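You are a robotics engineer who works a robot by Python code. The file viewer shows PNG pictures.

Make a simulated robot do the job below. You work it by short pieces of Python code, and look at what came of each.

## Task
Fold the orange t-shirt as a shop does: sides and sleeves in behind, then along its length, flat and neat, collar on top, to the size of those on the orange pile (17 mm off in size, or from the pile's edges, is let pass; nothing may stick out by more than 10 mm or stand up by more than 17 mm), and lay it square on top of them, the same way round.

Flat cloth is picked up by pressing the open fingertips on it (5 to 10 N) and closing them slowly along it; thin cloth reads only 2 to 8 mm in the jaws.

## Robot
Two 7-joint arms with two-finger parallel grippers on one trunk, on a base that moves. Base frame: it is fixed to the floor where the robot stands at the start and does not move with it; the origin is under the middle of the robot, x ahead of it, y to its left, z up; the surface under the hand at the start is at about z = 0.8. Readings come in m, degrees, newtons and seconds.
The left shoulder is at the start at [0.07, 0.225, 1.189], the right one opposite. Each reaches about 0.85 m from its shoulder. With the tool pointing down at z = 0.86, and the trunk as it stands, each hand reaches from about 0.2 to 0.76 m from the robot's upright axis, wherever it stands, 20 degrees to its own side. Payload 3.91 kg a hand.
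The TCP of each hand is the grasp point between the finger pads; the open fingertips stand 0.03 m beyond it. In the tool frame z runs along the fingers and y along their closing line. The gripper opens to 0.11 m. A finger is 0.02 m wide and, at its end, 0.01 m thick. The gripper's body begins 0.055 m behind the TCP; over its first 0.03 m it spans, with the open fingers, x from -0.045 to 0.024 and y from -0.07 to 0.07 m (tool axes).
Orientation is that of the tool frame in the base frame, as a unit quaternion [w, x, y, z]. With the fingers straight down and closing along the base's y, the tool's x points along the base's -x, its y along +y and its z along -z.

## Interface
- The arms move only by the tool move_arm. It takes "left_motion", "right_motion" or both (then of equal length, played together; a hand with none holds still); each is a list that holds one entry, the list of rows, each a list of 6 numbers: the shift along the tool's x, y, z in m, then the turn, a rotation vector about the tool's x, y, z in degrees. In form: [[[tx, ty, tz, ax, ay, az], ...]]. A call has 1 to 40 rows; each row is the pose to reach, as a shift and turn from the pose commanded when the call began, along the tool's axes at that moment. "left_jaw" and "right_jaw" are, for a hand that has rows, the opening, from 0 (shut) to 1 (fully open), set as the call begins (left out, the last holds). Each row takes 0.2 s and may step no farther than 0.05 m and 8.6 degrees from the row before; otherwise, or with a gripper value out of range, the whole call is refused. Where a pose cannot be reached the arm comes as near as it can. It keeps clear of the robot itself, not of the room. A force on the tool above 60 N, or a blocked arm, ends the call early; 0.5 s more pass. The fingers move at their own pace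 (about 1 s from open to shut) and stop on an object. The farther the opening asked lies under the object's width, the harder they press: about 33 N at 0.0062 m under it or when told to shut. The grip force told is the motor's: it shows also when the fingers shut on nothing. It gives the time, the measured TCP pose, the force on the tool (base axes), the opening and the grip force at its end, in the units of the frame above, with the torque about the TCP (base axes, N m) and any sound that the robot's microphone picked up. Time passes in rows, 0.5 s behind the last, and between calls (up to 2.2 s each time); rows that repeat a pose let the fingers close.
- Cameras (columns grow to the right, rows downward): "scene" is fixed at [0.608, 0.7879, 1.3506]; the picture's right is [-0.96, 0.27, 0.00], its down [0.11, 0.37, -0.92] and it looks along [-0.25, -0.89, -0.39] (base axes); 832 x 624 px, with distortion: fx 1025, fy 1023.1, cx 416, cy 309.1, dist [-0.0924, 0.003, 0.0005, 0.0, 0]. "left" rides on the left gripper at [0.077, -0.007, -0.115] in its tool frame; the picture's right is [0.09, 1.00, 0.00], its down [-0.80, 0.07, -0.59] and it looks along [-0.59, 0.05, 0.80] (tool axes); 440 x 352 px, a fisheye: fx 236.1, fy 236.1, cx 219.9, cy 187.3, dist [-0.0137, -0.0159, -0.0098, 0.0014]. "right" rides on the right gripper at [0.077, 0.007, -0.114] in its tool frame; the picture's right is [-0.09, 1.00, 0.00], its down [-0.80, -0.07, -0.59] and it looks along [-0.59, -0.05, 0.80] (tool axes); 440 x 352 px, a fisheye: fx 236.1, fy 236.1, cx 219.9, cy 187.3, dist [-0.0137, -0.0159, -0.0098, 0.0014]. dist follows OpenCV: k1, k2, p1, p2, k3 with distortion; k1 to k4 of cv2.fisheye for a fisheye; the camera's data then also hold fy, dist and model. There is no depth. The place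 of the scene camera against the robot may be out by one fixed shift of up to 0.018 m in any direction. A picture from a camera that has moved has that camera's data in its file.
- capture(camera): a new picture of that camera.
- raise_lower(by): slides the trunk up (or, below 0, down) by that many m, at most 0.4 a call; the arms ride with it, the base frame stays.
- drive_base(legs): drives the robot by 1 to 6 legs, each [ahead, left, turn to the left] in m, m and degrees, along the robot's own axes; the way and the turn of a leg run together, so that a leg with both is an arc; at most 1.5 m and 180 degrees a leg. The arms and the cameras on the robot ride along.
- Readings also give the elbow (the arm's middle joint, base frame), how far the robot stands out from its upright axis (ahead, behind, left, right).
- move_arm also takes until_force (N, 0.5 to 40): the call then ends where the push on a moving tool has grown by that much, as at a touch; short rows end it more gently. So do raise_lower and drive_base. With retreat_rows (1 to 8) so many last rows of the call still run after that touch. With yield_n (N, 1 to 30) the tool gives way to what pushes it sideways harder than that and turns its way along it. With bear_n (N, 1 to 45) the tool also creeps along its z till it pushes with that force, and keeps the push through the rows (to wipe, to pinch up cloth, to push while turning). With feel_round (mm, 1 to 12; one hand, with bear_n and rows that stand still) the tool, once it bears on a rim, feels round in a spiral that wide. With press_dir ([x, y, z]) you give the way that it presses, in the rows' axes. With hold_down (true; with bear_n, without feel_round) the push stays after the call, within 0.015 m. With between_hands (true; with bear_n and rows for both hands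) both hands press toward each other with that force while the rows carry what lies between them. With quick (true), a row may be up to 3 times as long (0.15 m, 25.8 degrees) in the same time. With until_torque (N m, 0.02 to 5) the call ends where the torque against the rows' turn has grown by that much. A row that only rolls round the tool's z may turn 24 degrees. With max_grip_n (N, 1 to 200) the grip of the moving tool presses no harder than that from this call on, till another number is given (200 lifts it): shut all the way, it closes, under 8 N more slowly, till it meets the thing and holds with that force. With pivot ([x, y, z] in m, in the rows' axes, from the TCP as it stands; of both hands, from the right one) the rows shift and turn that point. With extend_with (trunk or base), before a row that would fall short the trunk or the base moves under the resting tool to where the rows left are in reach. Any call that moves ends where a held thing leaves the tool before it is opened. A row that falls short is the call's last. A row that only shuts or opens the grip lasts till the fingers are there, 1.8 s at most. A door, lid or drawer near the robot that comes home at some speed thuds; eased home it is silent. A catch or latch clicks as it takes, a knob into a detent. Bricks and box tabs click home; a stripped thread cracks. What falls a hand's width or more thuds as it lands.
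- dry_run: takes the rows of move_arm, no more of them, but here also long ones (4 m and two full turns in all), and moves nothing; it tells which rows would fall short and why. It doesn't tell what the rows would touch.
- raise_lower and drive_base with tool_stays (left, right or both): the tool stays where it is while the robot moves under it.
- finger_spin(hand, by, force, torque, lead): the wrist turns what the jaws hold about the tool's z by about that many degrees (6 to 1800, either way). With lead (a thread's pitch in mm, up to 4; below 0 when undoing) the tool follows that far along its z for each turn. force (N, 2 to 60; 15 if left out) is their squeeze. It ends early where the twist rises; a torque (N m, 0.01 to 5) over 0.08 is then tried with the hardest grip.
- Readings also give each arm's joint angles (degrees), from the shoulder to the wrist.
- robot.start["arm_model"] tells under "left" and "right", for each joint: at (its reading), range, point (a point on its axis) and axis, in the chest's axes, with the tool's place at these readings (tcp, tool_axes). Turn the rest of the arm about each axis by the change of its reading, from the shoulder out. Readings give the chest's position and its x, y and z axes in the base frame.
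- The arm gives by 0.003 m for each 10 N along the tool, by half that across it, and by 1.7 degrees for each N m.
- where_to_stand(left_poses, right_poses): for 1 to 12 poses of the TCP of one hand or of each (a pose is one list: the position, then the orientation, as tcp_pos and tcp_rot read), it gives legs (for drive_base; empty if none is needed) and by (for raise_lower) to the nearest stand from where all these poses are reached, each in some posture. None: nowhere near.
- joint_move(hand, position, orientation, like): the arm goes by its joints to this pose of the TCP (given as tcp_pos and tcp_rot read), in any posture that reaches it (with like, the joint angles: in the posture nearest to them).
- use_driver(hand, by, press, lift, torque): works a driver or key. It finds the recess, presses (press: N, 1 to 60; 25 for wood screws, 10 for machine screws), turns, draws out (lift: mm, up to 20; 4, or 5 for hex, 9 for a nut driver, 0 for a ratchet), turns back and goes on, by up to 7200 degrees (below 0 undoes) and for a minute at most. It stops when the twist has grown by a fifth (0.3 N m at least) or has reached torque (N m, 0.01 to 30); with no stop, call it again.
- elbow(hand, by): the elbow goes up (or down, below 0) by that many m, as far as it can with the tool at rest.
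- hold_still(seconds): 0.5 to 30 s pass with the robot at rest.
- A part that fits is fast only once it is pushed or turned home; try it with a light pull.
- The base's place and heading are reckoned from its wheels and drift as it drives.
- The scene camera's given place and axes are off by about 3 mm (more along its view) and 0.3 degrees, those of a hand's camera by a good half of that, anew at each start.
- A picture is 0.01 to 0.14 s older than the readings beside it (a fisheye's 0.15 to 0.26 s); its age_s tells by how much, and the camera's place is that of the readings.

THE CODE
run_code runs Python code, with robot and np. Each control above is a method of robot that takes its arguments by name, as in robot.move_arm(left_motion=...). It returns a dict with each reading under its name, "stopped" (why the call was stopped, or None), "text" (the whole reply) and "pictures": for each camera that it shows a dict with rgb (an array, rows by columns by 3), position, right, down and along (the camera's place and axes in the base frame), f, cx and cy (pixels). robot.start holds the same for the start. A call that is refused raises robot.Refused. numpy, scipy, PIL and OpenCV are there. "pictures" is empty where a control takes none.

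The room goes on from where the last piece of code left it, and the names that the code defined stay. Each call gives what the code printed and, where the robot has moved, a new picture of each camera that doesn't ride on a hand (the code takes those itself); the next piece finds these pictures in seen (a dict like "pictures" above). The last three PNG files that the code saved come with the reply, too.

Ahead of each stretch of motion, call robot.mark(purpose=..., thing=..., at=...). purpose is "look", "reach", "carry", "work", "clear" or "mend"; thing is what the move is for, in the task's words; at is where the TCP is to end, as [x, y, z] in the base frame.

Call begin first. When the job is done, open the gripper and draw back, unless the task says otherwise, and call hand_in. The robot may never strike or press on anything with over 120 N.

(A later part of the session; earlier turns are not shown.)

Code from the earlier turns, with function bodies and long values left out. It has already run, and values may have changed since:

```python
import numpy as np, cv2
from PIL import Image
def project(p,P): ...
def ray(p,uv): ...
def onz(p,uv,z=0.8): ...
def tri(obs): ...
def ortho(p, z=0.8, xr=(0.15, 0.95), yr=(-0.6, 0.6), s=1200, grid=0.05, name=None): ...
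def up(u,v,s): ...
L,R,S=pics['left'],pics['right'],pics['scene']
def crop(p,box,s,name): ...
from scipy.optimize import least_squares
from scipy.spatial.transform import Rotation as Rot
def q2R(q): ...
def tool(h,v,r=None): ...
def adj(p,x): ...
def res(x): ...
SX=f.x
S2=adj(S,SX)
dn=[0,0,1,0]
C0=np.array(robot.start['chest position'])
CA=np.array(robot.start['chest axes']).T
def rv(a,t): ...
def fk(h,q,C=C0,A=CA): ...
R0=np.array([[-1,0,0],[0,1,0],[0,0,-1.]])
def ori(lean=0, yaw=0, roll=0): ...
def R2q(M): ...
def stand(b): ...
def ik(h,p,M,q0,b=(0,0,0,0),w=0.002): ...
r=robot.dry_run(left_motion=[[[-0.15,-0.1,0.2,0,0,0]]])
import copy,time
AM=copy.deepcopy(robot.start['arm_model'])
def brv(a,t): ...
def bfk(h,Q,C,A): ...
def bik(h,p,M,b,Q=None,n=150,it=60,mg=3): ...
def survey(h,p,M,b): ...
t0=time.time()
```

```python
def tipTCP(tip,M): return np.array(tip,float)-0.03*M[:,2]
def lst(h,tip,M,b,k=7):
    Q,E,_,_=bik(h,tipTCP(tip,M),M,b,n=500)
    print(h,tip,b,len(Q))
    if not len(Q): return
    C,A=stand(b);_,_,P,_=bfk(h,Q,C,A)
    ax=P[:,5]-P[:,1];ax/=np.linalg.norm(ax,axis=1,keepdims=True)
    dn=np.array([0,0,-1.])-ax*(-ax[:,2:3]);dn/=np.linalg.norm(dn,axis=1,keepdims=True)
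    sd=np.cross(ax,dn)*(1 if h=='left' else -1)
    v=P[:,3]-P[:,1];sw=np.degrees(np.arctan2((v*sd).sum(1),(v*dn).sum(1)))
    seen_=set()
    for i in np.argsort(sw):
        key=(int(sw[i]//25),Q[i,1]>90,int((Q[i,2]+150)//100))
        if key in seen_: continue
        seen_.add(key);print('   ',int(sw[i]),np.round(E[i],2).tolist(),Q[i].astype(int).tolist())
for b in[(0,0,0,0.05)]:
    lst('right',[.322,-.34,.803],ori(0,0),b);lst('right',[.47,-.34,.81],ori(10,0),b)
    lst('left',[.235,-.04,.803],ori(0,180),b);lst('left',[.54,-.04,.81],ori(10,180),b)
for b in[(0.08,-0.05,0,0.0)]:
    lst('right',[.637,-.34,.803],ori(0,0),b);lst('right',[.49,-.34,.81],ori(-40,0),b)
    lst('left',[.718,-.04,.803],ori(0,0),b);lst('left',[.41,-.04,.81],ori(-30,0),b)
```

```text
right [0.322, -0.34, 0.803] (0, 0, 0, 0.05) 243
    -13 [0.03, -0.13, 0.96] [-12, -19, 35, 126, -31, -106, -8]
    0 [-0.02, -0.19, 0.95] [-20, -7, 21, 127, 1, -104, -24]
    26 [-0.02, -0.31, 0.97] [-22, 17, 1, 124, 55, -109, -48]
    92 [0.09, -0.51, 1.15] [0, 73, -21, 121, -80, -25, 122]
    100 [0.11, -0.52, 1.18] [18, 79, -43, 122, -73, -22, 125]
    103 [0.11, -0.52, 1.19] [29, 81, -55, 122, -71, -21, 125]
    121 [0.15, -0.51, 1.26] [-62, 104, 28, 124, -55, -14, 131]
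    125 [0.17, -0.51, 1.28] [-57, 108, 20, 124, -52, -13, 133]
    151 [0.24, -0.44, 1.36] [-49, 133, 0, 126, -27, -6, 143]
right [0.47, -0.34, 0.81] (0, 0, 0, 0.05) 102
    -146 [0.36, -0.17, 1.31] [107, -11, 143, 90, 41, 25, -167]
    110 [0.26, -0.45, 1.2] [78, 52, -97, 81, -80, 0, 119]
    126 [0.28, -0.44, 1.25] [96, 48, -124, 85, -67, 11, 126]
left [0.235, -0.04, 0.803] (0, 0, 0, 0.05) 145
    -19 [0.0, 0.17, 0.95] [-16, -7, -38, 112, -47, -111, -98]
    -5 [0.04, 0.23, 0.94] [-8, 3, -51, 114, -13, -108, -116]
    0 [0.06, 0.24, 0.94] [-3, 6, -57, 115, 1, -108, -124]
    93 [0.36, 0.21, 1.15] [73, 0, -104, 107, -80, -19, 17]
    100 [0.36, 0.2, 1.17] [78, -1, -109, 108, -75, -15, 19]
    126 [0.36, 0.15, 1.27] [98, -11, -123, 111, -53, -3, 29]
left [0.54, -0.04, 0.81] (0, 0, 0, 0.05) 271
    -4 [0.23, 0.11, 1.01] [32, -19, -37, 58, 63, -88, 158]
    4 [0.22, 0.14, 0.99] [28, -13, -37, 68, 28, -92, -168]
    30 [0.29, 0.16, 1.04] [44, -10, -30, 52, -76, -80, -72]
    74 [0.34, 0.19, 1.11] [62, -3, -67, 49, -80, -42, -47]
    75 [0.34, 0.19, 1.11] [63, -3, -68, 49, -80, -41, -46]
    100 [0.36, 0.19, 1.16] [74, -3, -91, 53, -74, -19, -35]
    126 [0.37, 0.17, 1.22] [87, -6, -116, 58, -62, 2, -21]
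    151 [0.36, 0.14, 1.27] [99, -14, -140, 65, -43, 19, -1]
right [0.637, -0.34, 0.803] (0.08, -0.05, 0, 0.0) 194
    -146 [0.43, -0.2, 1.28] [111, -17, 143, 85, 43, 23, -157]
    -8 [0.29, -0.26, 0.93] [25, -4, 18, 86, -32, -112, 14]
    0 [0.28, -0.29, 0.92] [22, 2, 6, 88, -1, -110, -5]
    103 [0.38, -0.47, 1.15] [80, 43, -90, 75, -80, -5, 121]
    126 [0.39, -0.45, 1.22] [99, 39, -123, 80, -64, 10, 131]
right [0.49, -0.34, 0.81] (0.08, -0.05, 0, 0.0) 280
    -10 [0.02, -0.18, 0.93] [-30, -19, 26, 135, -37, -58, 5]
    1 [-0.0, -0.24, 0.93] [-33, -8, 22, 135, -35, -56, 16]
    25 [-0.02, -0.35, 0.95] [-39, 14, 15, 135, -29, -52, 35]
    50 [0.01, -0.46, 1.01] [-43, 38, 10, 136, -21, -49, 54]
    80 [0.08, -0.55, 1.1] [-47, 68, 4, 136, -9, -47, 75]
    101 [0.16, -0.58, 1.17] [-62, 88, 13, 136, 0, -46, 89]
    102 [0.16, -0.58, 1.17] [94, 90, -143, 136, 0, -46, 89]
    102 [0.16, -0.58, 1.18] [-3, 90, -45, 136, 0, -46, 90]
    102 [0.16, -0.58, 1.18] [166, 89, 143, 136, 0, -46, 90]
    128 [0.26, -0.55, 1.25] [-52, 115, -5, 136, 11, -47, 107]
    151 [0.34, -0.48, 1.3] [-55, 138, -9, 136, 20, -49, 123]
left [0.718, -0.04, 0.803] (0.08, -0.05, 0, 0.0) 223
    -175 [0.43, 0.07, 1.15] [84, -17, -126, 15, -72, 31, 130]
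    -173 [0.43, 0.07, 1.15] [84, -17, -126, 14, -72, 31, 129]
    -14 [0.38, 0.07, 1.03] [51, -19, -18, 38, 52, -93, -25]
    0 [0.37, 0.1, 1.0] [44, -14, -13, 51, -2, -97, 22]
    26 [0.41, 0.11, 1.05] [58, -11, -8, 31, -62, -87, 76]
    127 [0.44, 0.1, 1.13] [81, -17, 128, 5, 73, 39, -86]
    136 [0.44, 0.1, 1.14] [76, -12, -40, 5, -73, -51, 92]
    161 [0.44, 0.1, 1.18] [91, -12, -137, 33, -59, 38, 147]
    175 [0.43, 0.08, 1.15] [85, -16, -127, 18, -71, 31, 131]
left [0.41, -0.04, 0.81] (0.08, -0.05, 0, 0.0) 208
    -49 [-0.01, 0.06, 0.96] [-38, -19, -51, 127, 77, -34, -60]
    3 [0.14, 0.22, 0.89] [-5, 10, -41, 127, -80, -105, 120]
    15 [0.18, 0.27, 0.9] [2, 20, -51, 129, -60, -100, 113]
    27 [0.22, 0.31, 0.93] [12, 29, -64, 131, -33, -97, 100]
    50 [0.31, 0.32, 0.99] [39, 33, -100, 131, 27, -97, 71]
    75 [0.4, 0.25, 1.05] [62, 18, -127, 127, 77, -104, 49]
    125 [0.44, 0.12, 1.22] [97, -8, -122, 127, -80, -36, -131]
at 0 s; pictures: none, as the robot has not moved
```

```python
def track(h,poses,q0,b):
    out=[];Q=np.array([q0],float)
    for p,M in poses:
        _,_,Q,e=bik(h,p,M,b,Q=Q,it=25);out.append((Q[0].copy(),e[0]))
    return out
def show(h,poses,q0,b,step=1):
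    C,A=stand(b)
    for (q,e),(p,M) in list(zip(track(h,poses,q0,b),poses))[::step]:
        P=fk(h,q,C,A)[2];print('  ',h[0],np.round(p,3).tolist(),q.astype(int).tolist(),'el',np.round(P[3],2).tolist(),'wr',np.round(P[5],2).tolist(),'err',round(e*1000,1))
def arc(a,c,H,l0,l1,yaw,n=7):
    out=[]
    for s in np.linspace(0,1,n):
        u=(1-np.cos(np.pi*s))/2;tip=np.array(a)*(1-u)+np.array(c)*u+[0,0,H*np.sin(np.pi*s)]
        M=rv([0,1,0],np.radians(l0+(l1-l0)*s))@ori(0,yaw);out.append((tipTCP(tip,M),M))
    return out
qL0=np.array(robot.start['left_joint angles']);qR0=np.array(robot.start['right_joint angles'])
for b in[(0,0.08,0,0.05),(0,0.08,0,0.1)]:
    print(b)
    show('left',arc([.235,-.04,.803],[.54,-.04,.812],.12,0,5,180),[90,-5,-115,108,-65,-10,25],b)
    show('right',arc([.322,-.34,.803],[.46,-.34,.812],.05,-20,5,180),[-15,15,15,115,0,-95,140],b)
b=(0,0.08,0,0.05);C,A=stand(b)
M=ori(-20,0);M=rv([0,1,0],np.radians(-20))@ori(0,180)
qg=track('right',[(tipTCP([.322,-.34,.88],M),M)],[-15,15,15,115,0,-95,140],b)[0][0];print(qg)
for s in np.linspace(0,1,11):
    p,Mm,P=fk('right',qR0*(1-s)+qg*s,C,A);print(round(s,1),np.round(p,2),np.round(Mm[:,2],2),'el',np.round(P[3],2),'wr',np.round(P[5],2))
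```

```text
(0, 0.08, 0, 0.05)
   l [0.235, -0.04, 0.833] [86, -18, -114, 94, -67, -4, 22] el [0.35, 0.19, 1.21] wr [0.25, -0.05, 1.03] err 0.0
   l [0.256, -0.04, 0.894] [93, -14, -106, 97, -72, 2, 22] el [0.35, 0.21, 1.25] wr [0.27, -0.05, 1.09] err 0.0
   l [0.312, -0.04, 0.939] [98, -11, -102, 91, -75, 10, 13] el [0.36, 0.23, 1.28] wr [0.33, -0.05, 1.13] err 0.0
   l [0.389, -0.04, 0.957] [101, -12, -105, 77, -75, 17, 0] el [0.35, 0.22, 1.29] wr [0.41, -0.05, 1.15] err 0.0
   l [0.465, -0.04, 0.944] [99, -19, -113, 54, -74, 26, -15] el [0.35, 0.19, 1.28] wr [0.49, -0.05, 1.14] err 0.0
   l [0.522, -0.04, 0.901] [89, -20, -110, 38, -74, 18, -29] el [0.35, 0.18, 1.23] wr [0.53, -0.03, 1.1] err 20.1
   l [0.543, -0.04, 0.842] [84, -20, -119, 35, -63, 22, -27] el [0.34, 0.19, 1.2] wr [0.54, -0.01, 1.04] err 35.2
   r [0.312, -0.34, 0.831] [0, -20, 47, 122, 31, -95, 98] el [0.08, -0.06, 0.95] wr [0.26, -0.35, 1.02] err 0.0
   r [0.323, -0.34, 0.857] [-6, -9, 37, 122, 31, -102, 110] el [0.05, -0.11, 0.94] wr [0.28, -0.35, 1.05] err 0.0
   r [0.35, -0.34, 0.878] [-4, 0, 30, 119, 30, -108, 121] el [0.06, -0.16, 0.94] wr [0.32, -0.35, 1.07] err 0.0
   r [0.387, -0.34, 0.887] [1, 5, 27, 112, 21, -112, 132] el [0.1, -0.18, 0.94] wr [0.38, -0.35, 1.08] err 0.0
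   r [0.424, -0.34, 0.883] [9, 3, 30, 104, 0, -112, 149] el [0.14, -0.18, 0.95] wr [0.43, -0.35, 1.08] err 1.9
   r [0.451, -0.34, 0.866] [14, 7, 26, 93, 0, -111, 152] el [0.16, -0.19, 0.96] wr [0.47, -0.35, 1.06] err 0.0
   r [0.463, -0.34, 0.842] [16, 9, 23, 85, 0, -110, 154] el [0.17, -0.2, 0.96] wr [0.49, -0.35, 1.04] err 0.0
(0, 0.08, 0, 0.1)
   l [0.235, -0.04, 0.833] [80, -19, -119, 88, -63, -7, 18] el [0.34, 0.19, 1.23] wr [0.25, -0.05, 1.03] err 0.0
   l [0.256, -0.04, 0.894] [87, -16, -112, 92, -68, -2, 19] el [0.35, 0.2, 1.27] wr [0.27, -0.05, 1.09] err 0.0
   l [0.312, -0.04, 0.939] [93, -13, -108, 88, -71, 5, 11] el [0.36, 0.22, 1.3] wr [0.33, -0.05, 1.13] err 0.0
   l [0.389, -0.04, 0.957] [95, -13, -109, 74, -71, 14, -1] el [0.36, 0.22, 1.31] wr [0.41, -0.05, 1.15] err 0.0
   l [0.465, -0.04, 0.944] [89, -20, -109, 47, -76, 16, -21] el [0.35, 0.18, 1.28] wr [0.49, -0.05, 1.14] err 0.1
   l [0.522, -0.04, 0.901] [81, -20, -107, 34, -72, 10, -32] el [0.34, 0.18, 1.24] wr [0.53, -0.03, 1.1] err 24.5
   l [0.543, -0.04, 0.842] [72, -20, -111, 22, -72, 14, -41] el [0.33, 0.18, 1.2] wr [0.54, 0.02, 1.03] err 73.4
   r [0.312, -0.34, 0.831] [7, -20, 50, 111, 63, -87, 63] el [0.12, -0.06, 1.01] wr [0.26, -0.35, 1.02] err 0.0
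   r [0.323, -0.34, 0.857] [-5, -4, 30, 112, 70, -97, 79] el [0.06, -0.13, 0.99] wr [0.28, -0.35, 1.05] err 0.0
   r [0.35, -0.34, 0.878] [-6, 9, 19, 109, 69, -105, 94] el [0.05, -0.2, 0.99] wr [0.32, -0.35, 1.07] err 0.0
   r [0.387, -0.34, 0.887] [0, 16, 12, 102, 65, -110, 104] el [0.08, -0.24, 1.0] wr [0.38, -0.35, 1.08] err 0.0
   r [0.424, -0.34, 0.883] [7, 19, 7, 92, 62, -111, 109] el [0.12, -0.25, 1.01] wr [0.43, -0.35, 1.08] err 0.0
   r [0.451, -0.34, 0.866] [14, 18, 5, 81, 60, -109, 110] el [0.16, -0.24, 1.02] wr [0.47, -0.35, 1.06] err 0.0
   r [0.463, -0.34, 0.842] [19, 16, 4, 71, 58, -105, 111] el [0.18, -0.23, 1.03] wr [0.49, -0.35, 1.04] err 0.0
[   1.85515114  -17.67983356   50.33428554  131.41821611    9.94971314
 -107.47560459  118.01785703]
0.0 [ 0.41 -0.27  1.14] [ 0.   -0.01 -1.  ] el [ 0.11 -0.36  1.44] wr [ 0.39 -0.26  1.33]
0.1 [ 0.47 -0.24  1.14] [ 0.31  0.16 -0.94] el [ 0.1  -0.41  1.38] wr [ 0.39 -0.26  1.32]
0.2 [ 0.52 -0.23  1.17] [ 0.61  0.3  -0.73] el [ 0.09 -0.44  1.31] wr [ 0.39 -0.27  1.31]
0.3 [ 0.56 -0.24  1.23] [ 0.85  0.31 -0.43] el [ 0.09 -0.45  1.24] wr [ 0.38 -0.28  1.3 ]
0.4 [ 0.57 -0.28  1.28] [ 0.98  0.17 -0.13] el [ 0.08 -0.43  1.16] wr [ 0.37 -0.3   1.3 ]
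0.5 [ 0.55 -0.36  1.3 ] [ 0.99 -0.11  0.05] el [ 0.08 -0.4   1.09] wr [ 0.36 -0.32  1.29]
0.6 [ 0.51 -0.44  1.27] [ 0.91 -0.42  0.04] el [ 0.08 -0.36  1.03] wr [ 0.34 -0.34  1.27]
0.7 [ 0.46 -0.49  1.19] [ 0.76 -0.63 -0.17] el [ 0.08 -0.3   0.98] wr [ 0.32 -0.36  1.24]
0.8 [ 0.4  -0.5   1.09] [ 0.59 -0.64 -0.5 ] el [ 0.09 -0.22  0.95] wr [ 0.3  -0.37  1.2 ]
0.9 [ 0.35 -0.44  0.98] [ 0.44 -0.41 -0.8 ] el [ 0.09 -0.15  0.94] wr [ 0.28 -0.37  1.15]
1.0 [ 0.31 -0.34  0.91] [ 0.34  0.   -0.94] el [ 0.09 -0.07  0.95] wr [ 0.26 -0.35  1.1 ]
at 0 s; pictures: none, as the robot has not moved
```

```python
def arc(a,c,H,l0,l1,y0,y1,n=7):
    out=[]
    for s in np.linspace(0,1,n):
        u=(1-np.cos(np.pi*s))/2;tip=np.array(a)*(1-u)+np.array(c)*u+[0,0,H*np.sin(np.pi*s)]
        M=rv([0,0,1],np.radians(y0+(y1-y0)*s))@rv([0,1,0],np.radians(l0+(l1-l0)*s))@ori(0,180);out.append((tipTCP(tip,M),M))
    return out
b=(0,-0.04,0,0.07)
show('left',arc([.24,-.052,.803],[.535,-.052,.812],.12,0,15,33,-33),[90,-5,-115,108,-65,-10,55],b)
show('right',arc([.323,-.34,.803],[.455,-.34,.812],.05,-25,5,0,0),[-15,10,15,120,20,-85,135],b)
M=rv([0,1,0],np.radians(-25))@ori(0,180)
qg,e=track('right',[(tipTCP([.323,-.33,.92],M),M)],[-15,10,15,120,20,-85,135],b)[0];print(qg,e)
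C,A=stand((0,0.09,0,0.07))
for s in np.linspace(0,1,11):
    p,Mm,P=fk('right',qR0*(1-s)+qg*s,C,A);print(round(s,1),np.round(p,2),np.round(Mm[:,2],2),'cam',np.round(p+Mm@[.1,0,-.12],2),'el',np.round(P[3],2),'wr',np.round(P[5],2))
```

```text
l [0.24, -0.052, 0.833] [87, 1, -121, 112, -61, -13, 51] el [0.37, 0.17, 1.24] wr [0.26, -0.05, 1.03] err 0.0
   l [0.261, -0.052, 0.894] [96, 5, -115, 116, -63, -2, 40] el [0.37, 0.19, 1.28] wr [0.29, -0.05, 1.09] err 0.0
   l [0.316, -0.052, 0.939] [102, 8, -112, 110, -64, 10, 22] el [0.36, 0.21, 1.32] wr [0.35, -0.06, 1.13] err 0.0
   l [0.391, -0.052, 0.957] [105, 4, -115, 94, -65, 22, 0] el [0.36, 0.19, 1.33] wr [0.43, -0.06, 1.15] err 0.0
   l [0.466, -0.053, 0.943] [104, -5, -123, 71, -65, 33, -24] el [0.36, 0.14, 1.32] wr [0.51, -0.07, 1.13] err 0.0
   l [0.521, -0.054, 0.901] [95, -20, -140, 43, -63, 48, -45] el [0.35, 0.07, 1.27] wr [0.57, -0.09, 1.09] err 0.5
   l [0.542, -0.056, 0.841] [87, -20, -144, 39, -57, 44, -54] el [0.35, 0.07, 1.23] wr [0.57, -0.08, 1.03] err 24.7
   r [0.31, -0.34, 0.83] [-35, -20, 24, 131, -20, -68, 169] el [-0.08, -0.17, 1.02] wr [0.24, -0.33, 1.01] err 69.6
   r [0.322, -0.34, 0.857] [-23, -20, 16, 132, 33, -85, 121] el [-0.03, -0.17, 0.99] wr [0.27, -0.35, 1.05] err 0.0
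   r [0.348, -0.34, 0.878] [-19, 0, 8, 129, 36, -97, 136] el [-0.01, -0.26, 0.97] wr [0.31, -0.35, 1.07] err 0.0
   r [0.384, -0.34, 0.887] [-9, 7, 4, 122, 34, -106, 144] el [0.04, -0.3, 0.96] wr [0.36, -0.35, 1.08] err 0.0
   r [0.419, -0.34, 0.883] [0, 10, 2, 112, 32, -110, 147] el [0.09, -0.32, 0.96] wr [0.42, -0.35, 1.08] err 0.0
   r [0.446, -0.34, 0.866] [6, 10, 0, 101, 30, -111, 149] el [0.12, -0.32, 0.97] wr [0.46, -0.35, 1.06] err 0.0
   r [0.458, -0.34, 0.842] [10, 10, 0, 92, 29, -111, 149] el [0.14, -0.32, 0.97] wr [0.49, -0.35, 1.04] err 0.0
[ -22.41461609   23.67595614   -3.57225234  141.           81.
 -106.43403003  119.11535932] 0.018785096197736512
0.0 [ 0.41 -0.26  1.16] [ 0.   -0.01 -1.  ] cam [ 0.31 -0.26  1.28] el [ 0.11 -0.35  1.46] wr [ 0.39 -0.25  1.35]
0.1 [ 0.46 -0.23  1.12] [ 0.26  0.16 -0.95] cam [ 0.34 -0.26  1.21] el [ 0.11 -0.39  1.42] wr [ 0.4  -0.25  1.31]
0.2 [ 0.51 -0.19  1.12] [ 0.52  0.33 -0.79] cam [ 0.37 -0.24  1.16] el [ 0.11 -0.41  1.37] wr [ 0.4  -0.25  1.27]
0.3 [ 0.55 -0.17  1.14] [ 0.75  0.4  -0.53] cam [ 0.4  -0.2   1.13] el [ 0.1  -0.43  1.31] wr [ 0.39 -0.24  1.24]
0.4 [ 0.57 -0.19  1.18] [ 0.92  0.32 -0.25] cam [ 0.42 -0.17  1.13] el [ 0.09 -0.44  1.25] wr [ 0.38 -0.23  1.22]
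0.5 [ 0.57 -0.23  1.19] [ 1.    0.08 -0.06] cam [ 0.44 -0.16  1.14] el [ 0.07 -0.43  1.2 ] wr [ 0.37 -0.23  1.21]
0.6 [ 0.54 -0.29  1.18] [ 0.97 -0.23 -0.04] cam [ 0.45 -0.17  1.15] el [ 0.06 -0.41  1.14] wr [ 0.36 -0.22  1.19]
0.7 [ 0.5  -0.33  1.13] [ 0.85 -0.47 -0.22] cam [ 0.44 -0.19  1.15] el [ 0.04 -0.39  1.1 ] wr [ 0.34 -0.23  1.18]
0.8 [ 0.44 -0.34  1.05] [ 0.68 -0.53 -0.51] cam [ 0.43 -0.21  1.14] el [ 0.02 -0.35  1.05] wr [ 0.32 -0.23  1.16]
0.9 [ 0.37 -0.29  0.98] [ 0.5  -0.34 -0.8 ] cam [ 0.4  -0.22  1.11] el [ 0.   -0.3   1.02] wr [ 0.29 -0.23  1.15]
1.0 [ 0.32 -0.21  0.94] [ 0.38  0.03 -0.92] cam [ 0.37 -0.21  1.09] el [-0.02 -0.25  1.  ] wr [ 0.26 -0.22  1.13]
at 0 s; pictures: none, as the robot has not moved
```

```python
ST={}
def upd(r,quiet=False):
    for k,v in r.items():
        if k not in('pictures','text'): ST[k]=v
    if not quiet: rep(r)
    return r
def rep(r):
    print('t',r.get('t'),'stopped',r['stopped'],'base',r.get('robot x, y, heading'),'chest',r.get('chest position'),'out',r.get('stands out'))
    for h in('left','right'):
        if h+'_tcp_pos' in r:
            M=q2R(r[h+'_tcp_rot']);print(' ',h[0],'tip',np.round(np.array(r[h+'_tcp_pos'])+0.03*M[:,2],4).tolist(),'z',np.round(M[:,2],2).tolist(),'x',np.round(M[:,0],2).tolist(),'F',r[h+'_contact_force'],'gap',r[h+'_finger_gap'],'grip',r[h+'_grasp_force'],'q',r[h+'_joint angles'],'el',r[h+'_elbow'])
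    known=set(robot.start.keys())
    ex={k:v for k,v in r.items() if k not in known}
    if ex: print('  extra',ex)
upd(robot.start,True)
b=(0,-0.02,0,0.06)
M=rv([0,1,0],np.radians(-10))@ori(0,180)
qg,e=track('right',[(tipTCP([.335,-.33,.89],M),M)],[-15,8,15,120,20,-95,140],b)[0];print(qg,e)
C,A=stand((0,0.09,0,0.06))
ys=[]
for s in np.linspace(0,1,21):
    p,Mm,P=fk('right',qR0*(1-s)+qg*s,C,A);ys.append([p[1],P[3][1],(p+Mm@[.1,0,-.12])[1]])
print(np.min(ys,0))
if e<0.001 and np.min(ys)>-0.47:
    robot.mark(purpose='reach',thing='near hem corner of the orange t-shirt',at=[0.33,-0.33,0.92])
    upd(robot.raise_lower(by=0.06))
    upd(robot.drive_base(legs=[[0,0.09,0]]))
    bx,by,bh=ST['robot x, y, heading']
    goal=tipTCP([.335+bx,-.33+0.02+by,.89],M)
    try:
        r=upd(robot.joint_move(hand='right',position=goal.tolist(),orientation=R2q(M),like=qg.tolist()))
        print(r['text'])
    except robot.Refused as ex: print('refused',ex)
```

```text
[ -17.0318553     2.81677018   13.03893169  135.48066063   23.84174445
 -111.94434334  147.20582409] 3.88261871457119e-16
[-0.33968491 -0.43497949 -0.26115536]
t 1.3 stopped None base [-0.0001, 0.0014, 0.1] chest [0.0143, -0.0111, 1.2499] out [0.56, 0.26, 0.34, 0.54]
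  l tip [0.5105, 0.0379, 1.1116] z [0.01, -0.0, -1.0] x [-1.0, 0.01, -0.01] F [0.5, -0.3, 0.8] gap 0.1101 grip 0.1 q [130.6, 13.3, -116.5, 88.5, -74.7, 38.8, 161.2] el [0.301, 0.277, 1.435]
  r tip [0.4057, -0.3491, 1.1145] z [0.0, -0.01, -1.0] x [-1.0, 0.0, -0.0] F [-0.5, 0.0, 0.5] gap 0.1101 grip 0.0 q [-6.8, 132.8, 17.0, 118.8, -72.2, 38.7, 134.5] el [0.113, -0.441, 1.454]
t 3.0 stopped None base [0.0002, 0.089, 0.3] chest [0.0136, 0.0811, 1.2499] out [0.56, 0.26, 0.34, 0.53]
  l tip [0.5101, 0.1301, 1.1127] z [0.01, -0.0, -1.0] x [-1.0, 0.0, -0.01] F [1.5, 0.7, -0.1] gap 0.1101 grip 0.2 q [130.6, 13.2, -116.5, 88.4, -74.8, 38.9, 161.2] el [0.3, 0.366, 1.435]
  r tip [0.4053, -0.2571, 1.1157] z [0.0, -0.01, -1.0] x [-1.0, -0.0, -0.0] F [0.4, 0.1, 0.1] gap 0.1101 grip 0.1 q [-6.6, 132.7, 16.9, 118.8, -72.2, 38.7, 134.4] el [0.114, -0.352, 1.453]
t 8.2 stopped None base [-0.0002, 0.0888, 0.2] chest [0.0125, 0.0789, 1.2499] out [0.56, 0.26, 0.34, 0.38]
  l tip [0.5101, 0.1271, 1.1123] z [0.01, -0.0, -1.0] x [-1.0, 0.01, -0.01] F [1.3, 0.2, -0.9] gap 0.1101 grip 0.0 q [130.5, 12.9, -116.7, 88.0, -74.8, 39.0, 161.0] el [0.301, 0.364, 1.435]
  r tip [0.3353, -0.2225, 0.8903] z [0.17, -0.0, -0.98] x [0.98, -0.0, 0.17] F [1.6, 1.1, -2.1] gap 0.1101 grip 0.0 q [-23.8, 2.2, 10.1, 140.0, 23.7, -107.7, 150.2] el [-0.033, -0.151, 0.967]
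t: 8.2
left_tcp_pos: [0.5099, 0.1271, 1.1423]
left_tcp_rot: [0.003, 0.003, 1.0, 0.0]
left_contact_force: [1.3, 0.2, -0.9]
left_ft_torque: [-0.01, 0.23, -0.09]
left_finger_gap: 0.1101
left_grasp_force: 0.0
left_joint angles: [130.5, 12.9, -116.7, 88.0, -74.8, 39.0, 161.0]
left_elbow: [0.301, 0.364, 1.435]
right_tcp_pos: [0.3301, -0.2225, 0.9198]
right_tcp_rot: [0.0, 0.996, -0.001, 0.087]
right_contact_force: [1.6, 1.1, -2.1]
right_ft_torque: [-0.16, -0.06, 0.04]
right_finger_gap: 0.1101
right_grasp_force: 0.0
right_joint angles: [-23.8, 2.2, 10.1, 140.0, 23.7, -107.7, 150.2]
right_elbow: [-0.033, -0.151, 0.967]
trunk travel left (down, up): [-0.744, 0.196]
robot x, y, heading: [-0.0002, 0.0888, 0.2]
stands out: [0.56, 0.26, 0.34, 0.38]
chest position: [0.0125, 0.0789, 1.2499]
chest axes: [[0.9999, 0.0006, -0.0104], [-0.0005, 1.0, 0.0082], [0.0104, -0.0082, 0.9999]]
at 8 s; pictures: scene
```

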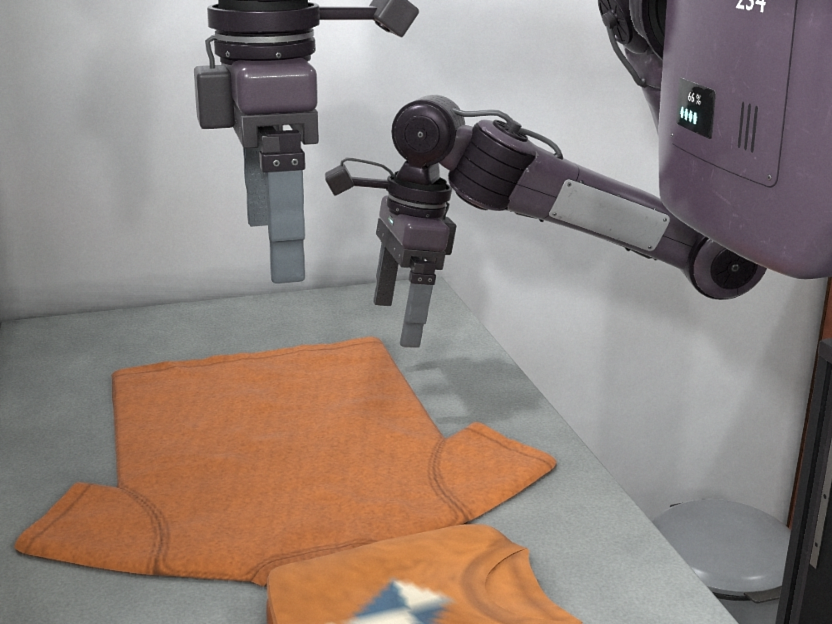

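```python
LOG=[]
def cap(c):
    p=robot.capture(camera=c)['pictures'][c]
    if c=='scene': p=adj(p,SX)
    LOG.append((c,ST.get('t'),p));return p
def big(p,name,s=3): Image.fromarray(p['rgb']).resize((p['rgb'].shape[1]*s,p['rgb'].shape[0]*s),Image.LANCZOS).save(name)
L1=cap('left');R1=cap('right')
big(L1,'a.png');big(R1,'b.png')
a=ortho(L,z=0.837,xr=(0.28,0.58),yr=(0.05,0.33),s=2600,grid=0.02)
b_=ortho(L1,z=0.837,xr=(0.28,0.58),yr=(0.05,0.33),s=2600,grid=0.02)
Image.fromarray(np.hstack([a,b_])).save('c.png')
```

```text
at 8 s; pictures: a.png, b.png, c.png
```

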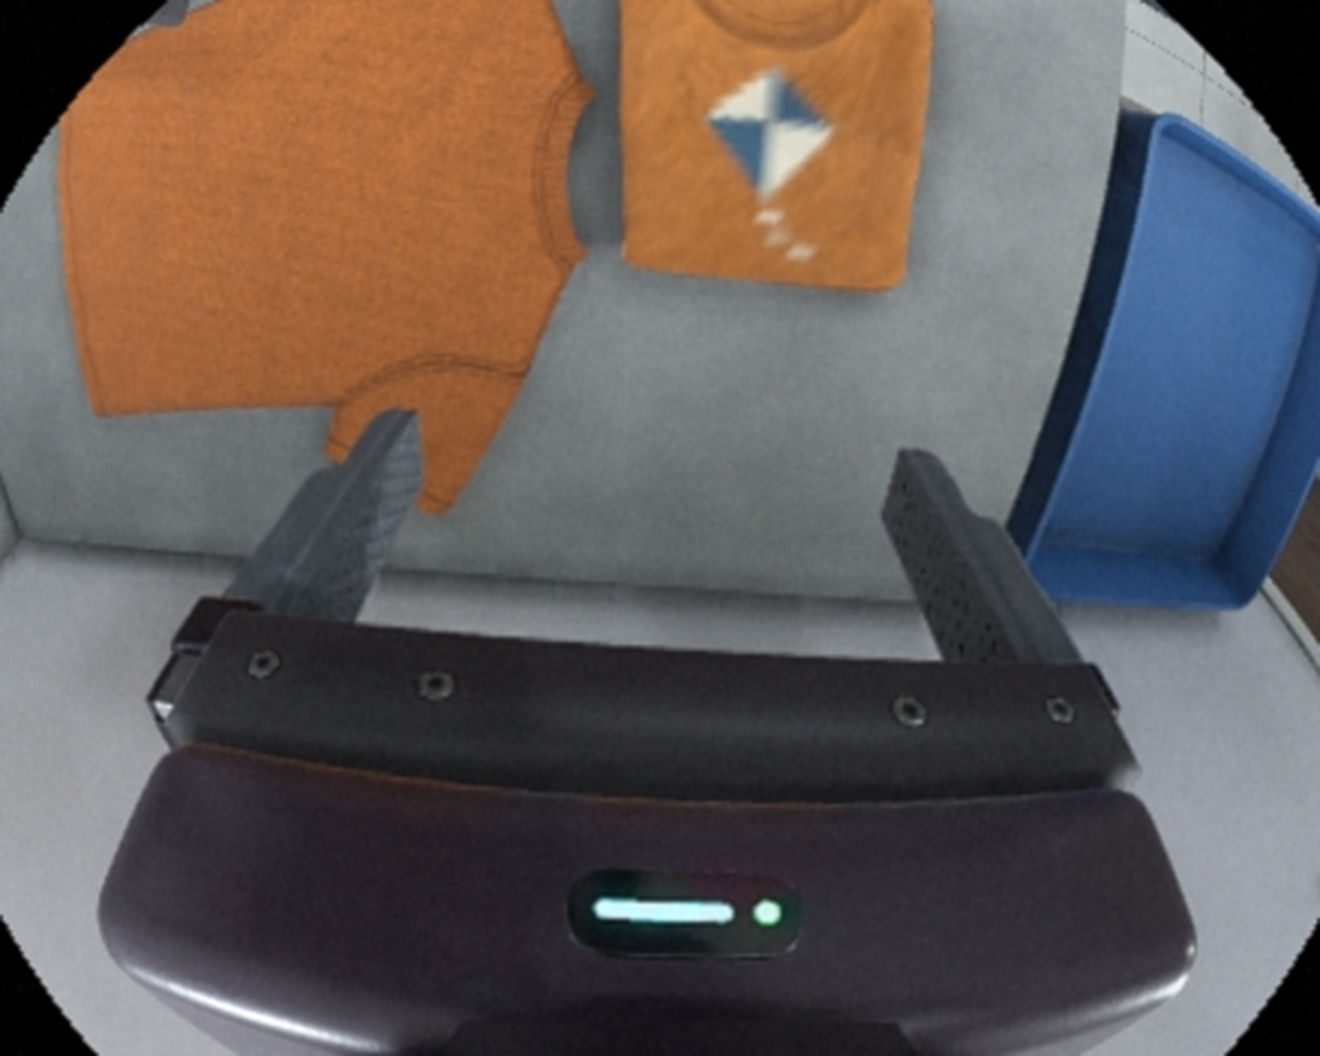

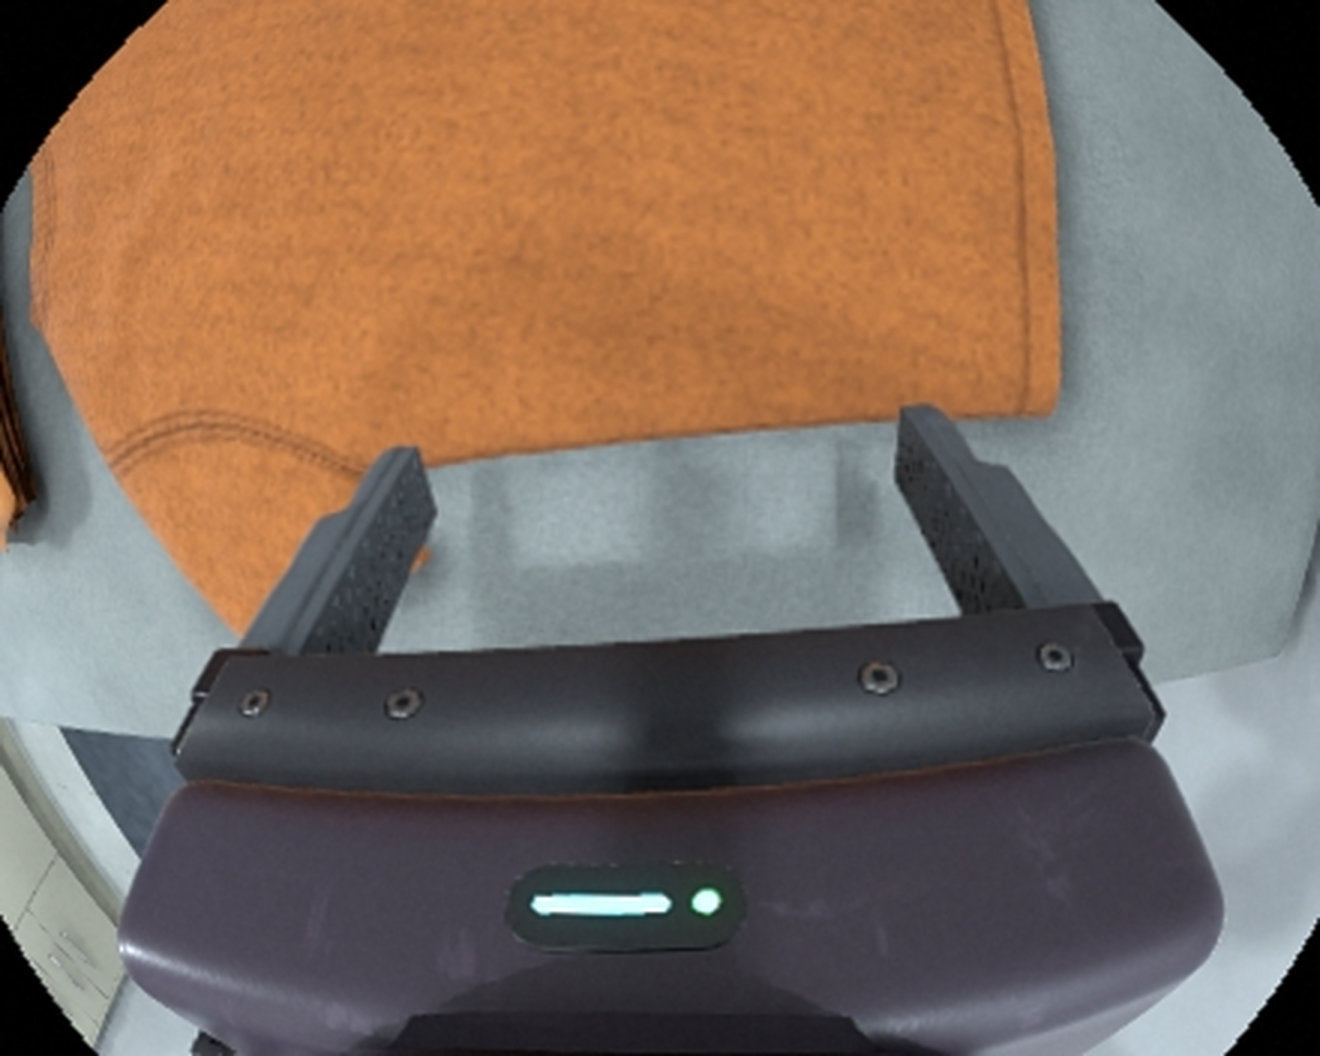

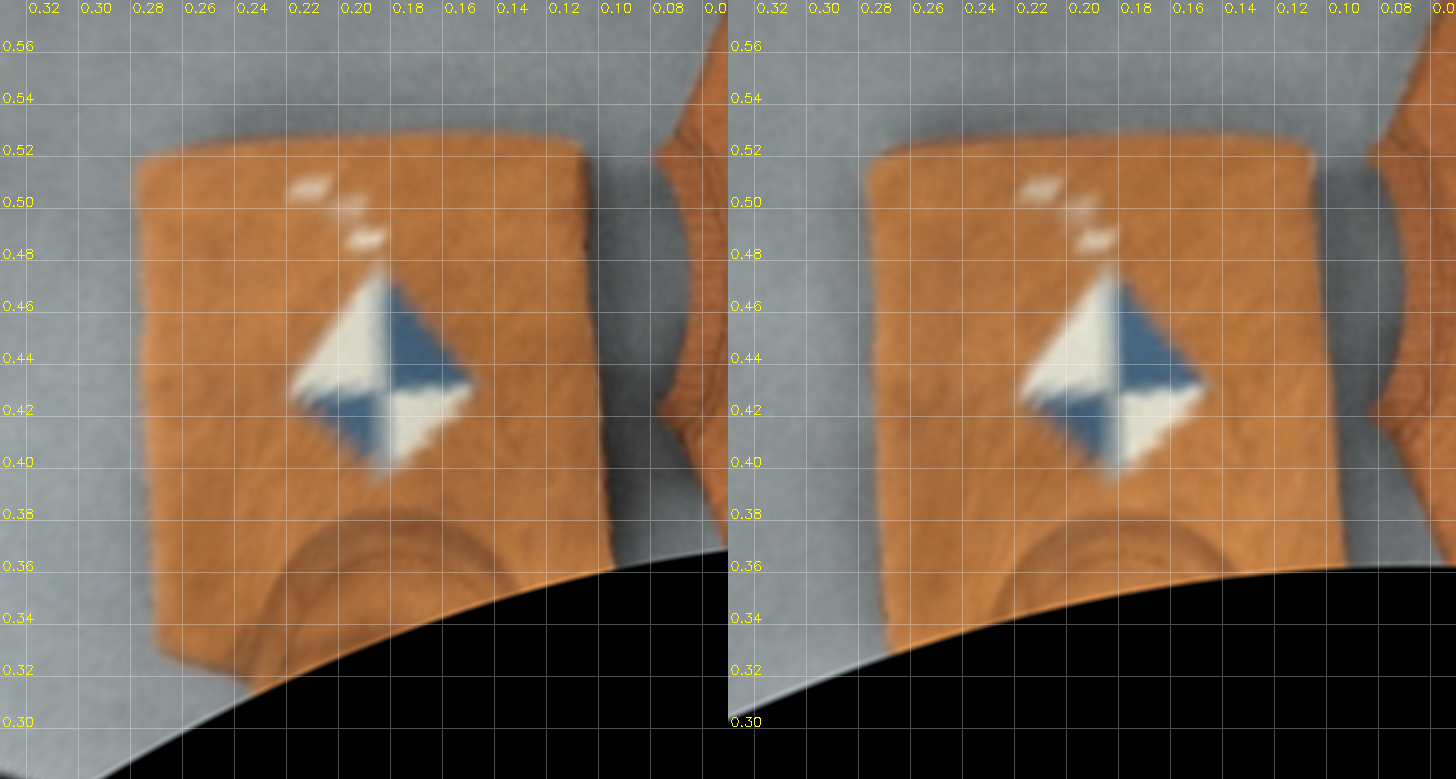

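```python
def cur(h): return np.array(ST[h+'_tcp_pos']),q2R(ST[h+'_tcp_rot'])
def tip(h): p,M=cur(h);return p+0.03*M[:,2]
def HO(yaw,lean=0,roll=0):
    # hand down; lean about its closing line (>0: body toward the camera side), then yaw (0: camera toward the robot)
    return ori(-lean,yaw,roll)
def rows(h,poses,ref=None):
    p0,M0=ref or cur(h);out=[]
    for t,M in poses:
        out.append(np.r_[M0.T@(tipTCP(t,M)-p0),np.degrees(Rot.from_matrix(M0.T@M).as_rotvec())].round(5).tolist())
    return [out]
def steps(rw):
    a=np.array([[0]*6]+rw[0]);Rr=Rot.from_rotvec(np.radians(a[:,3:]))
    return round(np.linalg.norm(np.diff(a[:,:3],axis=0),axis=1).max(),3),round(np.degrees((Rr[:-1].inv()*Rr[1:]).magnitude()).max(),1)
def ease(s,a=0.25):
    s=np.clip(s,0,1);v=1/(1-a)
    return np.where(s<a,v*s*s/(2*a),np.where(s>1-a,1-v*(1-s)**2/(2*a),v*(s-a/2)))
def bez(P,u):
    P=[np.array(p,float) for p in P]
    while len(P)>1: P=[a*(1-u)+b*u for a,b in zip(P[:-1],P[1:])]
    return P[0]
def path(P,O,n,a=0.25):
    # P: bezier points of the fingertip; O: bezier points of (yaw, lean, roll)
    return [(bez(P,float(ease(s,a))),HO(*bez(O,float(ease(s,a))))) for s in np.arange(1,n+1)/n]
def dry(lp=None,rp=None):
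    kw={}
    if lp: kw['left_motion']=rows('left',lp);print('steps L',steps(kw['left_motion']))
    if rp: kw['right_motion']=rows('right',rp);print('steps R',steps(kw['right_motion']))
    print(robot.dry_run(**kw)['text'])
def go(lp=None,rp=None,**kw):
    if lp: kw['left_motion']=rows('left',lp)
    if rp: kw['right_motion']=rows('right',rp)
    r=upd(robot.move_arm(**kw));return r
upd(robot.drive_base(legs=[[0,-0.11,0]]))
lp=path([tip('left'),[0.45,-0.03,1.03],[0.245,-0.052,0.97],[0.242,-0.052,0.85]],[(0,0,0),(-147,0,0)],24)
rp=path([tip('right'),[0.325,-0.34,0.85]],[(180,-10,0),(180,-8,0)],24)
dry(lp,rp)
fl=arc([.24,-.052,.803],[.535,-.052,.812],.12,0,5,33,-33,9);fr=arc([.323,-.34,.803],[.455,-.34,.812],.05,-8,0,0,0,9)
dry(lp+[(p+.03*M[:,2],M) for p,M in fl],rp+[(p+.03*M[:,2],M) for p,M in fr])
```

```text
t 10.0 stopped None base [-0.0004, -0.0213, -0.2] chest [0.012, -0.0294, 1.2499] out [0.56, 0.26, 0.34, 0.38]
  l tip [0.5095, 0.0192, 1.1123] z [0.01, -0.0, -1.0] x [-1.0, 0.0, -0.01] F [1.2, 0.6, -0.6] gap 0.1101 grip 0.0 q [130.5, 13.0, -116.7, 88.0, -74.8, 39.0, 161.0] el [0.3, 0.256, 1.435]
  r tip [0.3354, -0.3304, 0.8906] z [0.17, 0.0, -0.98] x [0.98, -0.0, 0.17] F [0.4, 0.0, -1.7] gap 0.1101 grip 0.0 q [-23.5, 2.1, 10.2, 139.9, 23.8, -107.9, 150.1] el [-0.032, -0.259, 0.967]
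steps L (np.float64(0.024), np.float64(8.2))
steps R (np.float64(0.002), np.float64(0.3))
every row is in reach
steps L (np.float64(0.058), np.float64(8.3))
steps R (np.float64(0.047), np.float64(1.0))
left hand would fall short: row 30, 31, 32, 33 (row 30: joint 5, 7 at its end (1 is at the shoulder); short by 0.026 m and 174.0 degrees; another posture of the arm reaches the last pose; with extend_with the robot looks for a place from which the rows are in reach)
at 10 s; pictures: scene
```

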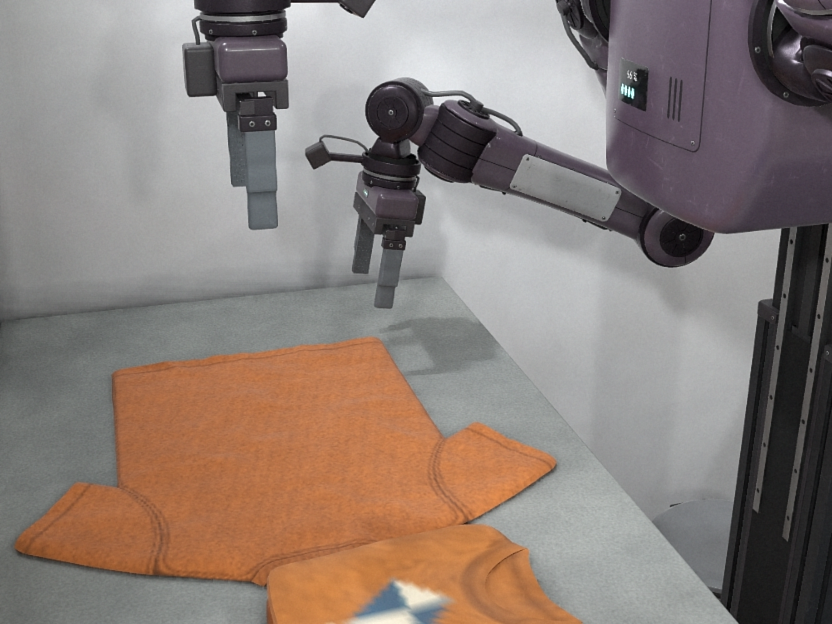

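```python
robot.mark(purpose='reach',thing='near sleeve and hem corner of the orange t-shirt',at=[0.242,-0.052,0.88])
r=go(lp,rp,left_jaw=0.33,right_jaw=0.30)
L2=cap('left');R2=cap('right')
big(L2,'a.png');big(R2,'b.png')
a=ortho(L2,z=0.804,xr=(0.18,0.38),yr=(-0.15,0.05),s=3500,grid=0.02)
b_=ortho(R2,z=0.804,xr=(0.26,0.46),yr=(-0.44,-0.24),s=3500,grid=0.02)
Image.fromarray(np.hstack([a,b_])).save('c.png')
```

```text
t 15.9 stopped None base [-0.0004, -0.0212, -0.2] chest [0.0112, -0.0294, 1.2495] out [0.44, 0.26, 0.28, 0.38]
  l tip [0.2409, -0.0502, 0.849] z [-0.0, 0.0, -1.0] x [0.84, 0.54, 0.0] F [2.5, -0.5, 0.7] gap 0.0366 grip 0.1 q [108.3, -9.5, -123.5, 122.6, -49.8, -3.3, 68.6] el [0.351, 0.14, 1.33]
  r tip [0.3239, -0.3376, 0.8506] z [0.14, -0.0, -0.99] x [0.99, -0.0, 0.14] F [2.7, -0.1, -0.1] gap 0.033 grip 0.0 q [-26.4, -1.4, 11.4, 135.8, 24.9, -101.8, 145.4] el [-0.047, -0.24, 0.971]
  extra {"left joints allow a turn about the tool's z of": [80.0, -110.0], "right joints allow a turn about the tool's z of": [40.0, -60.0]}
at 16 s; pictures: scene, a.png, b.png, c.png
```

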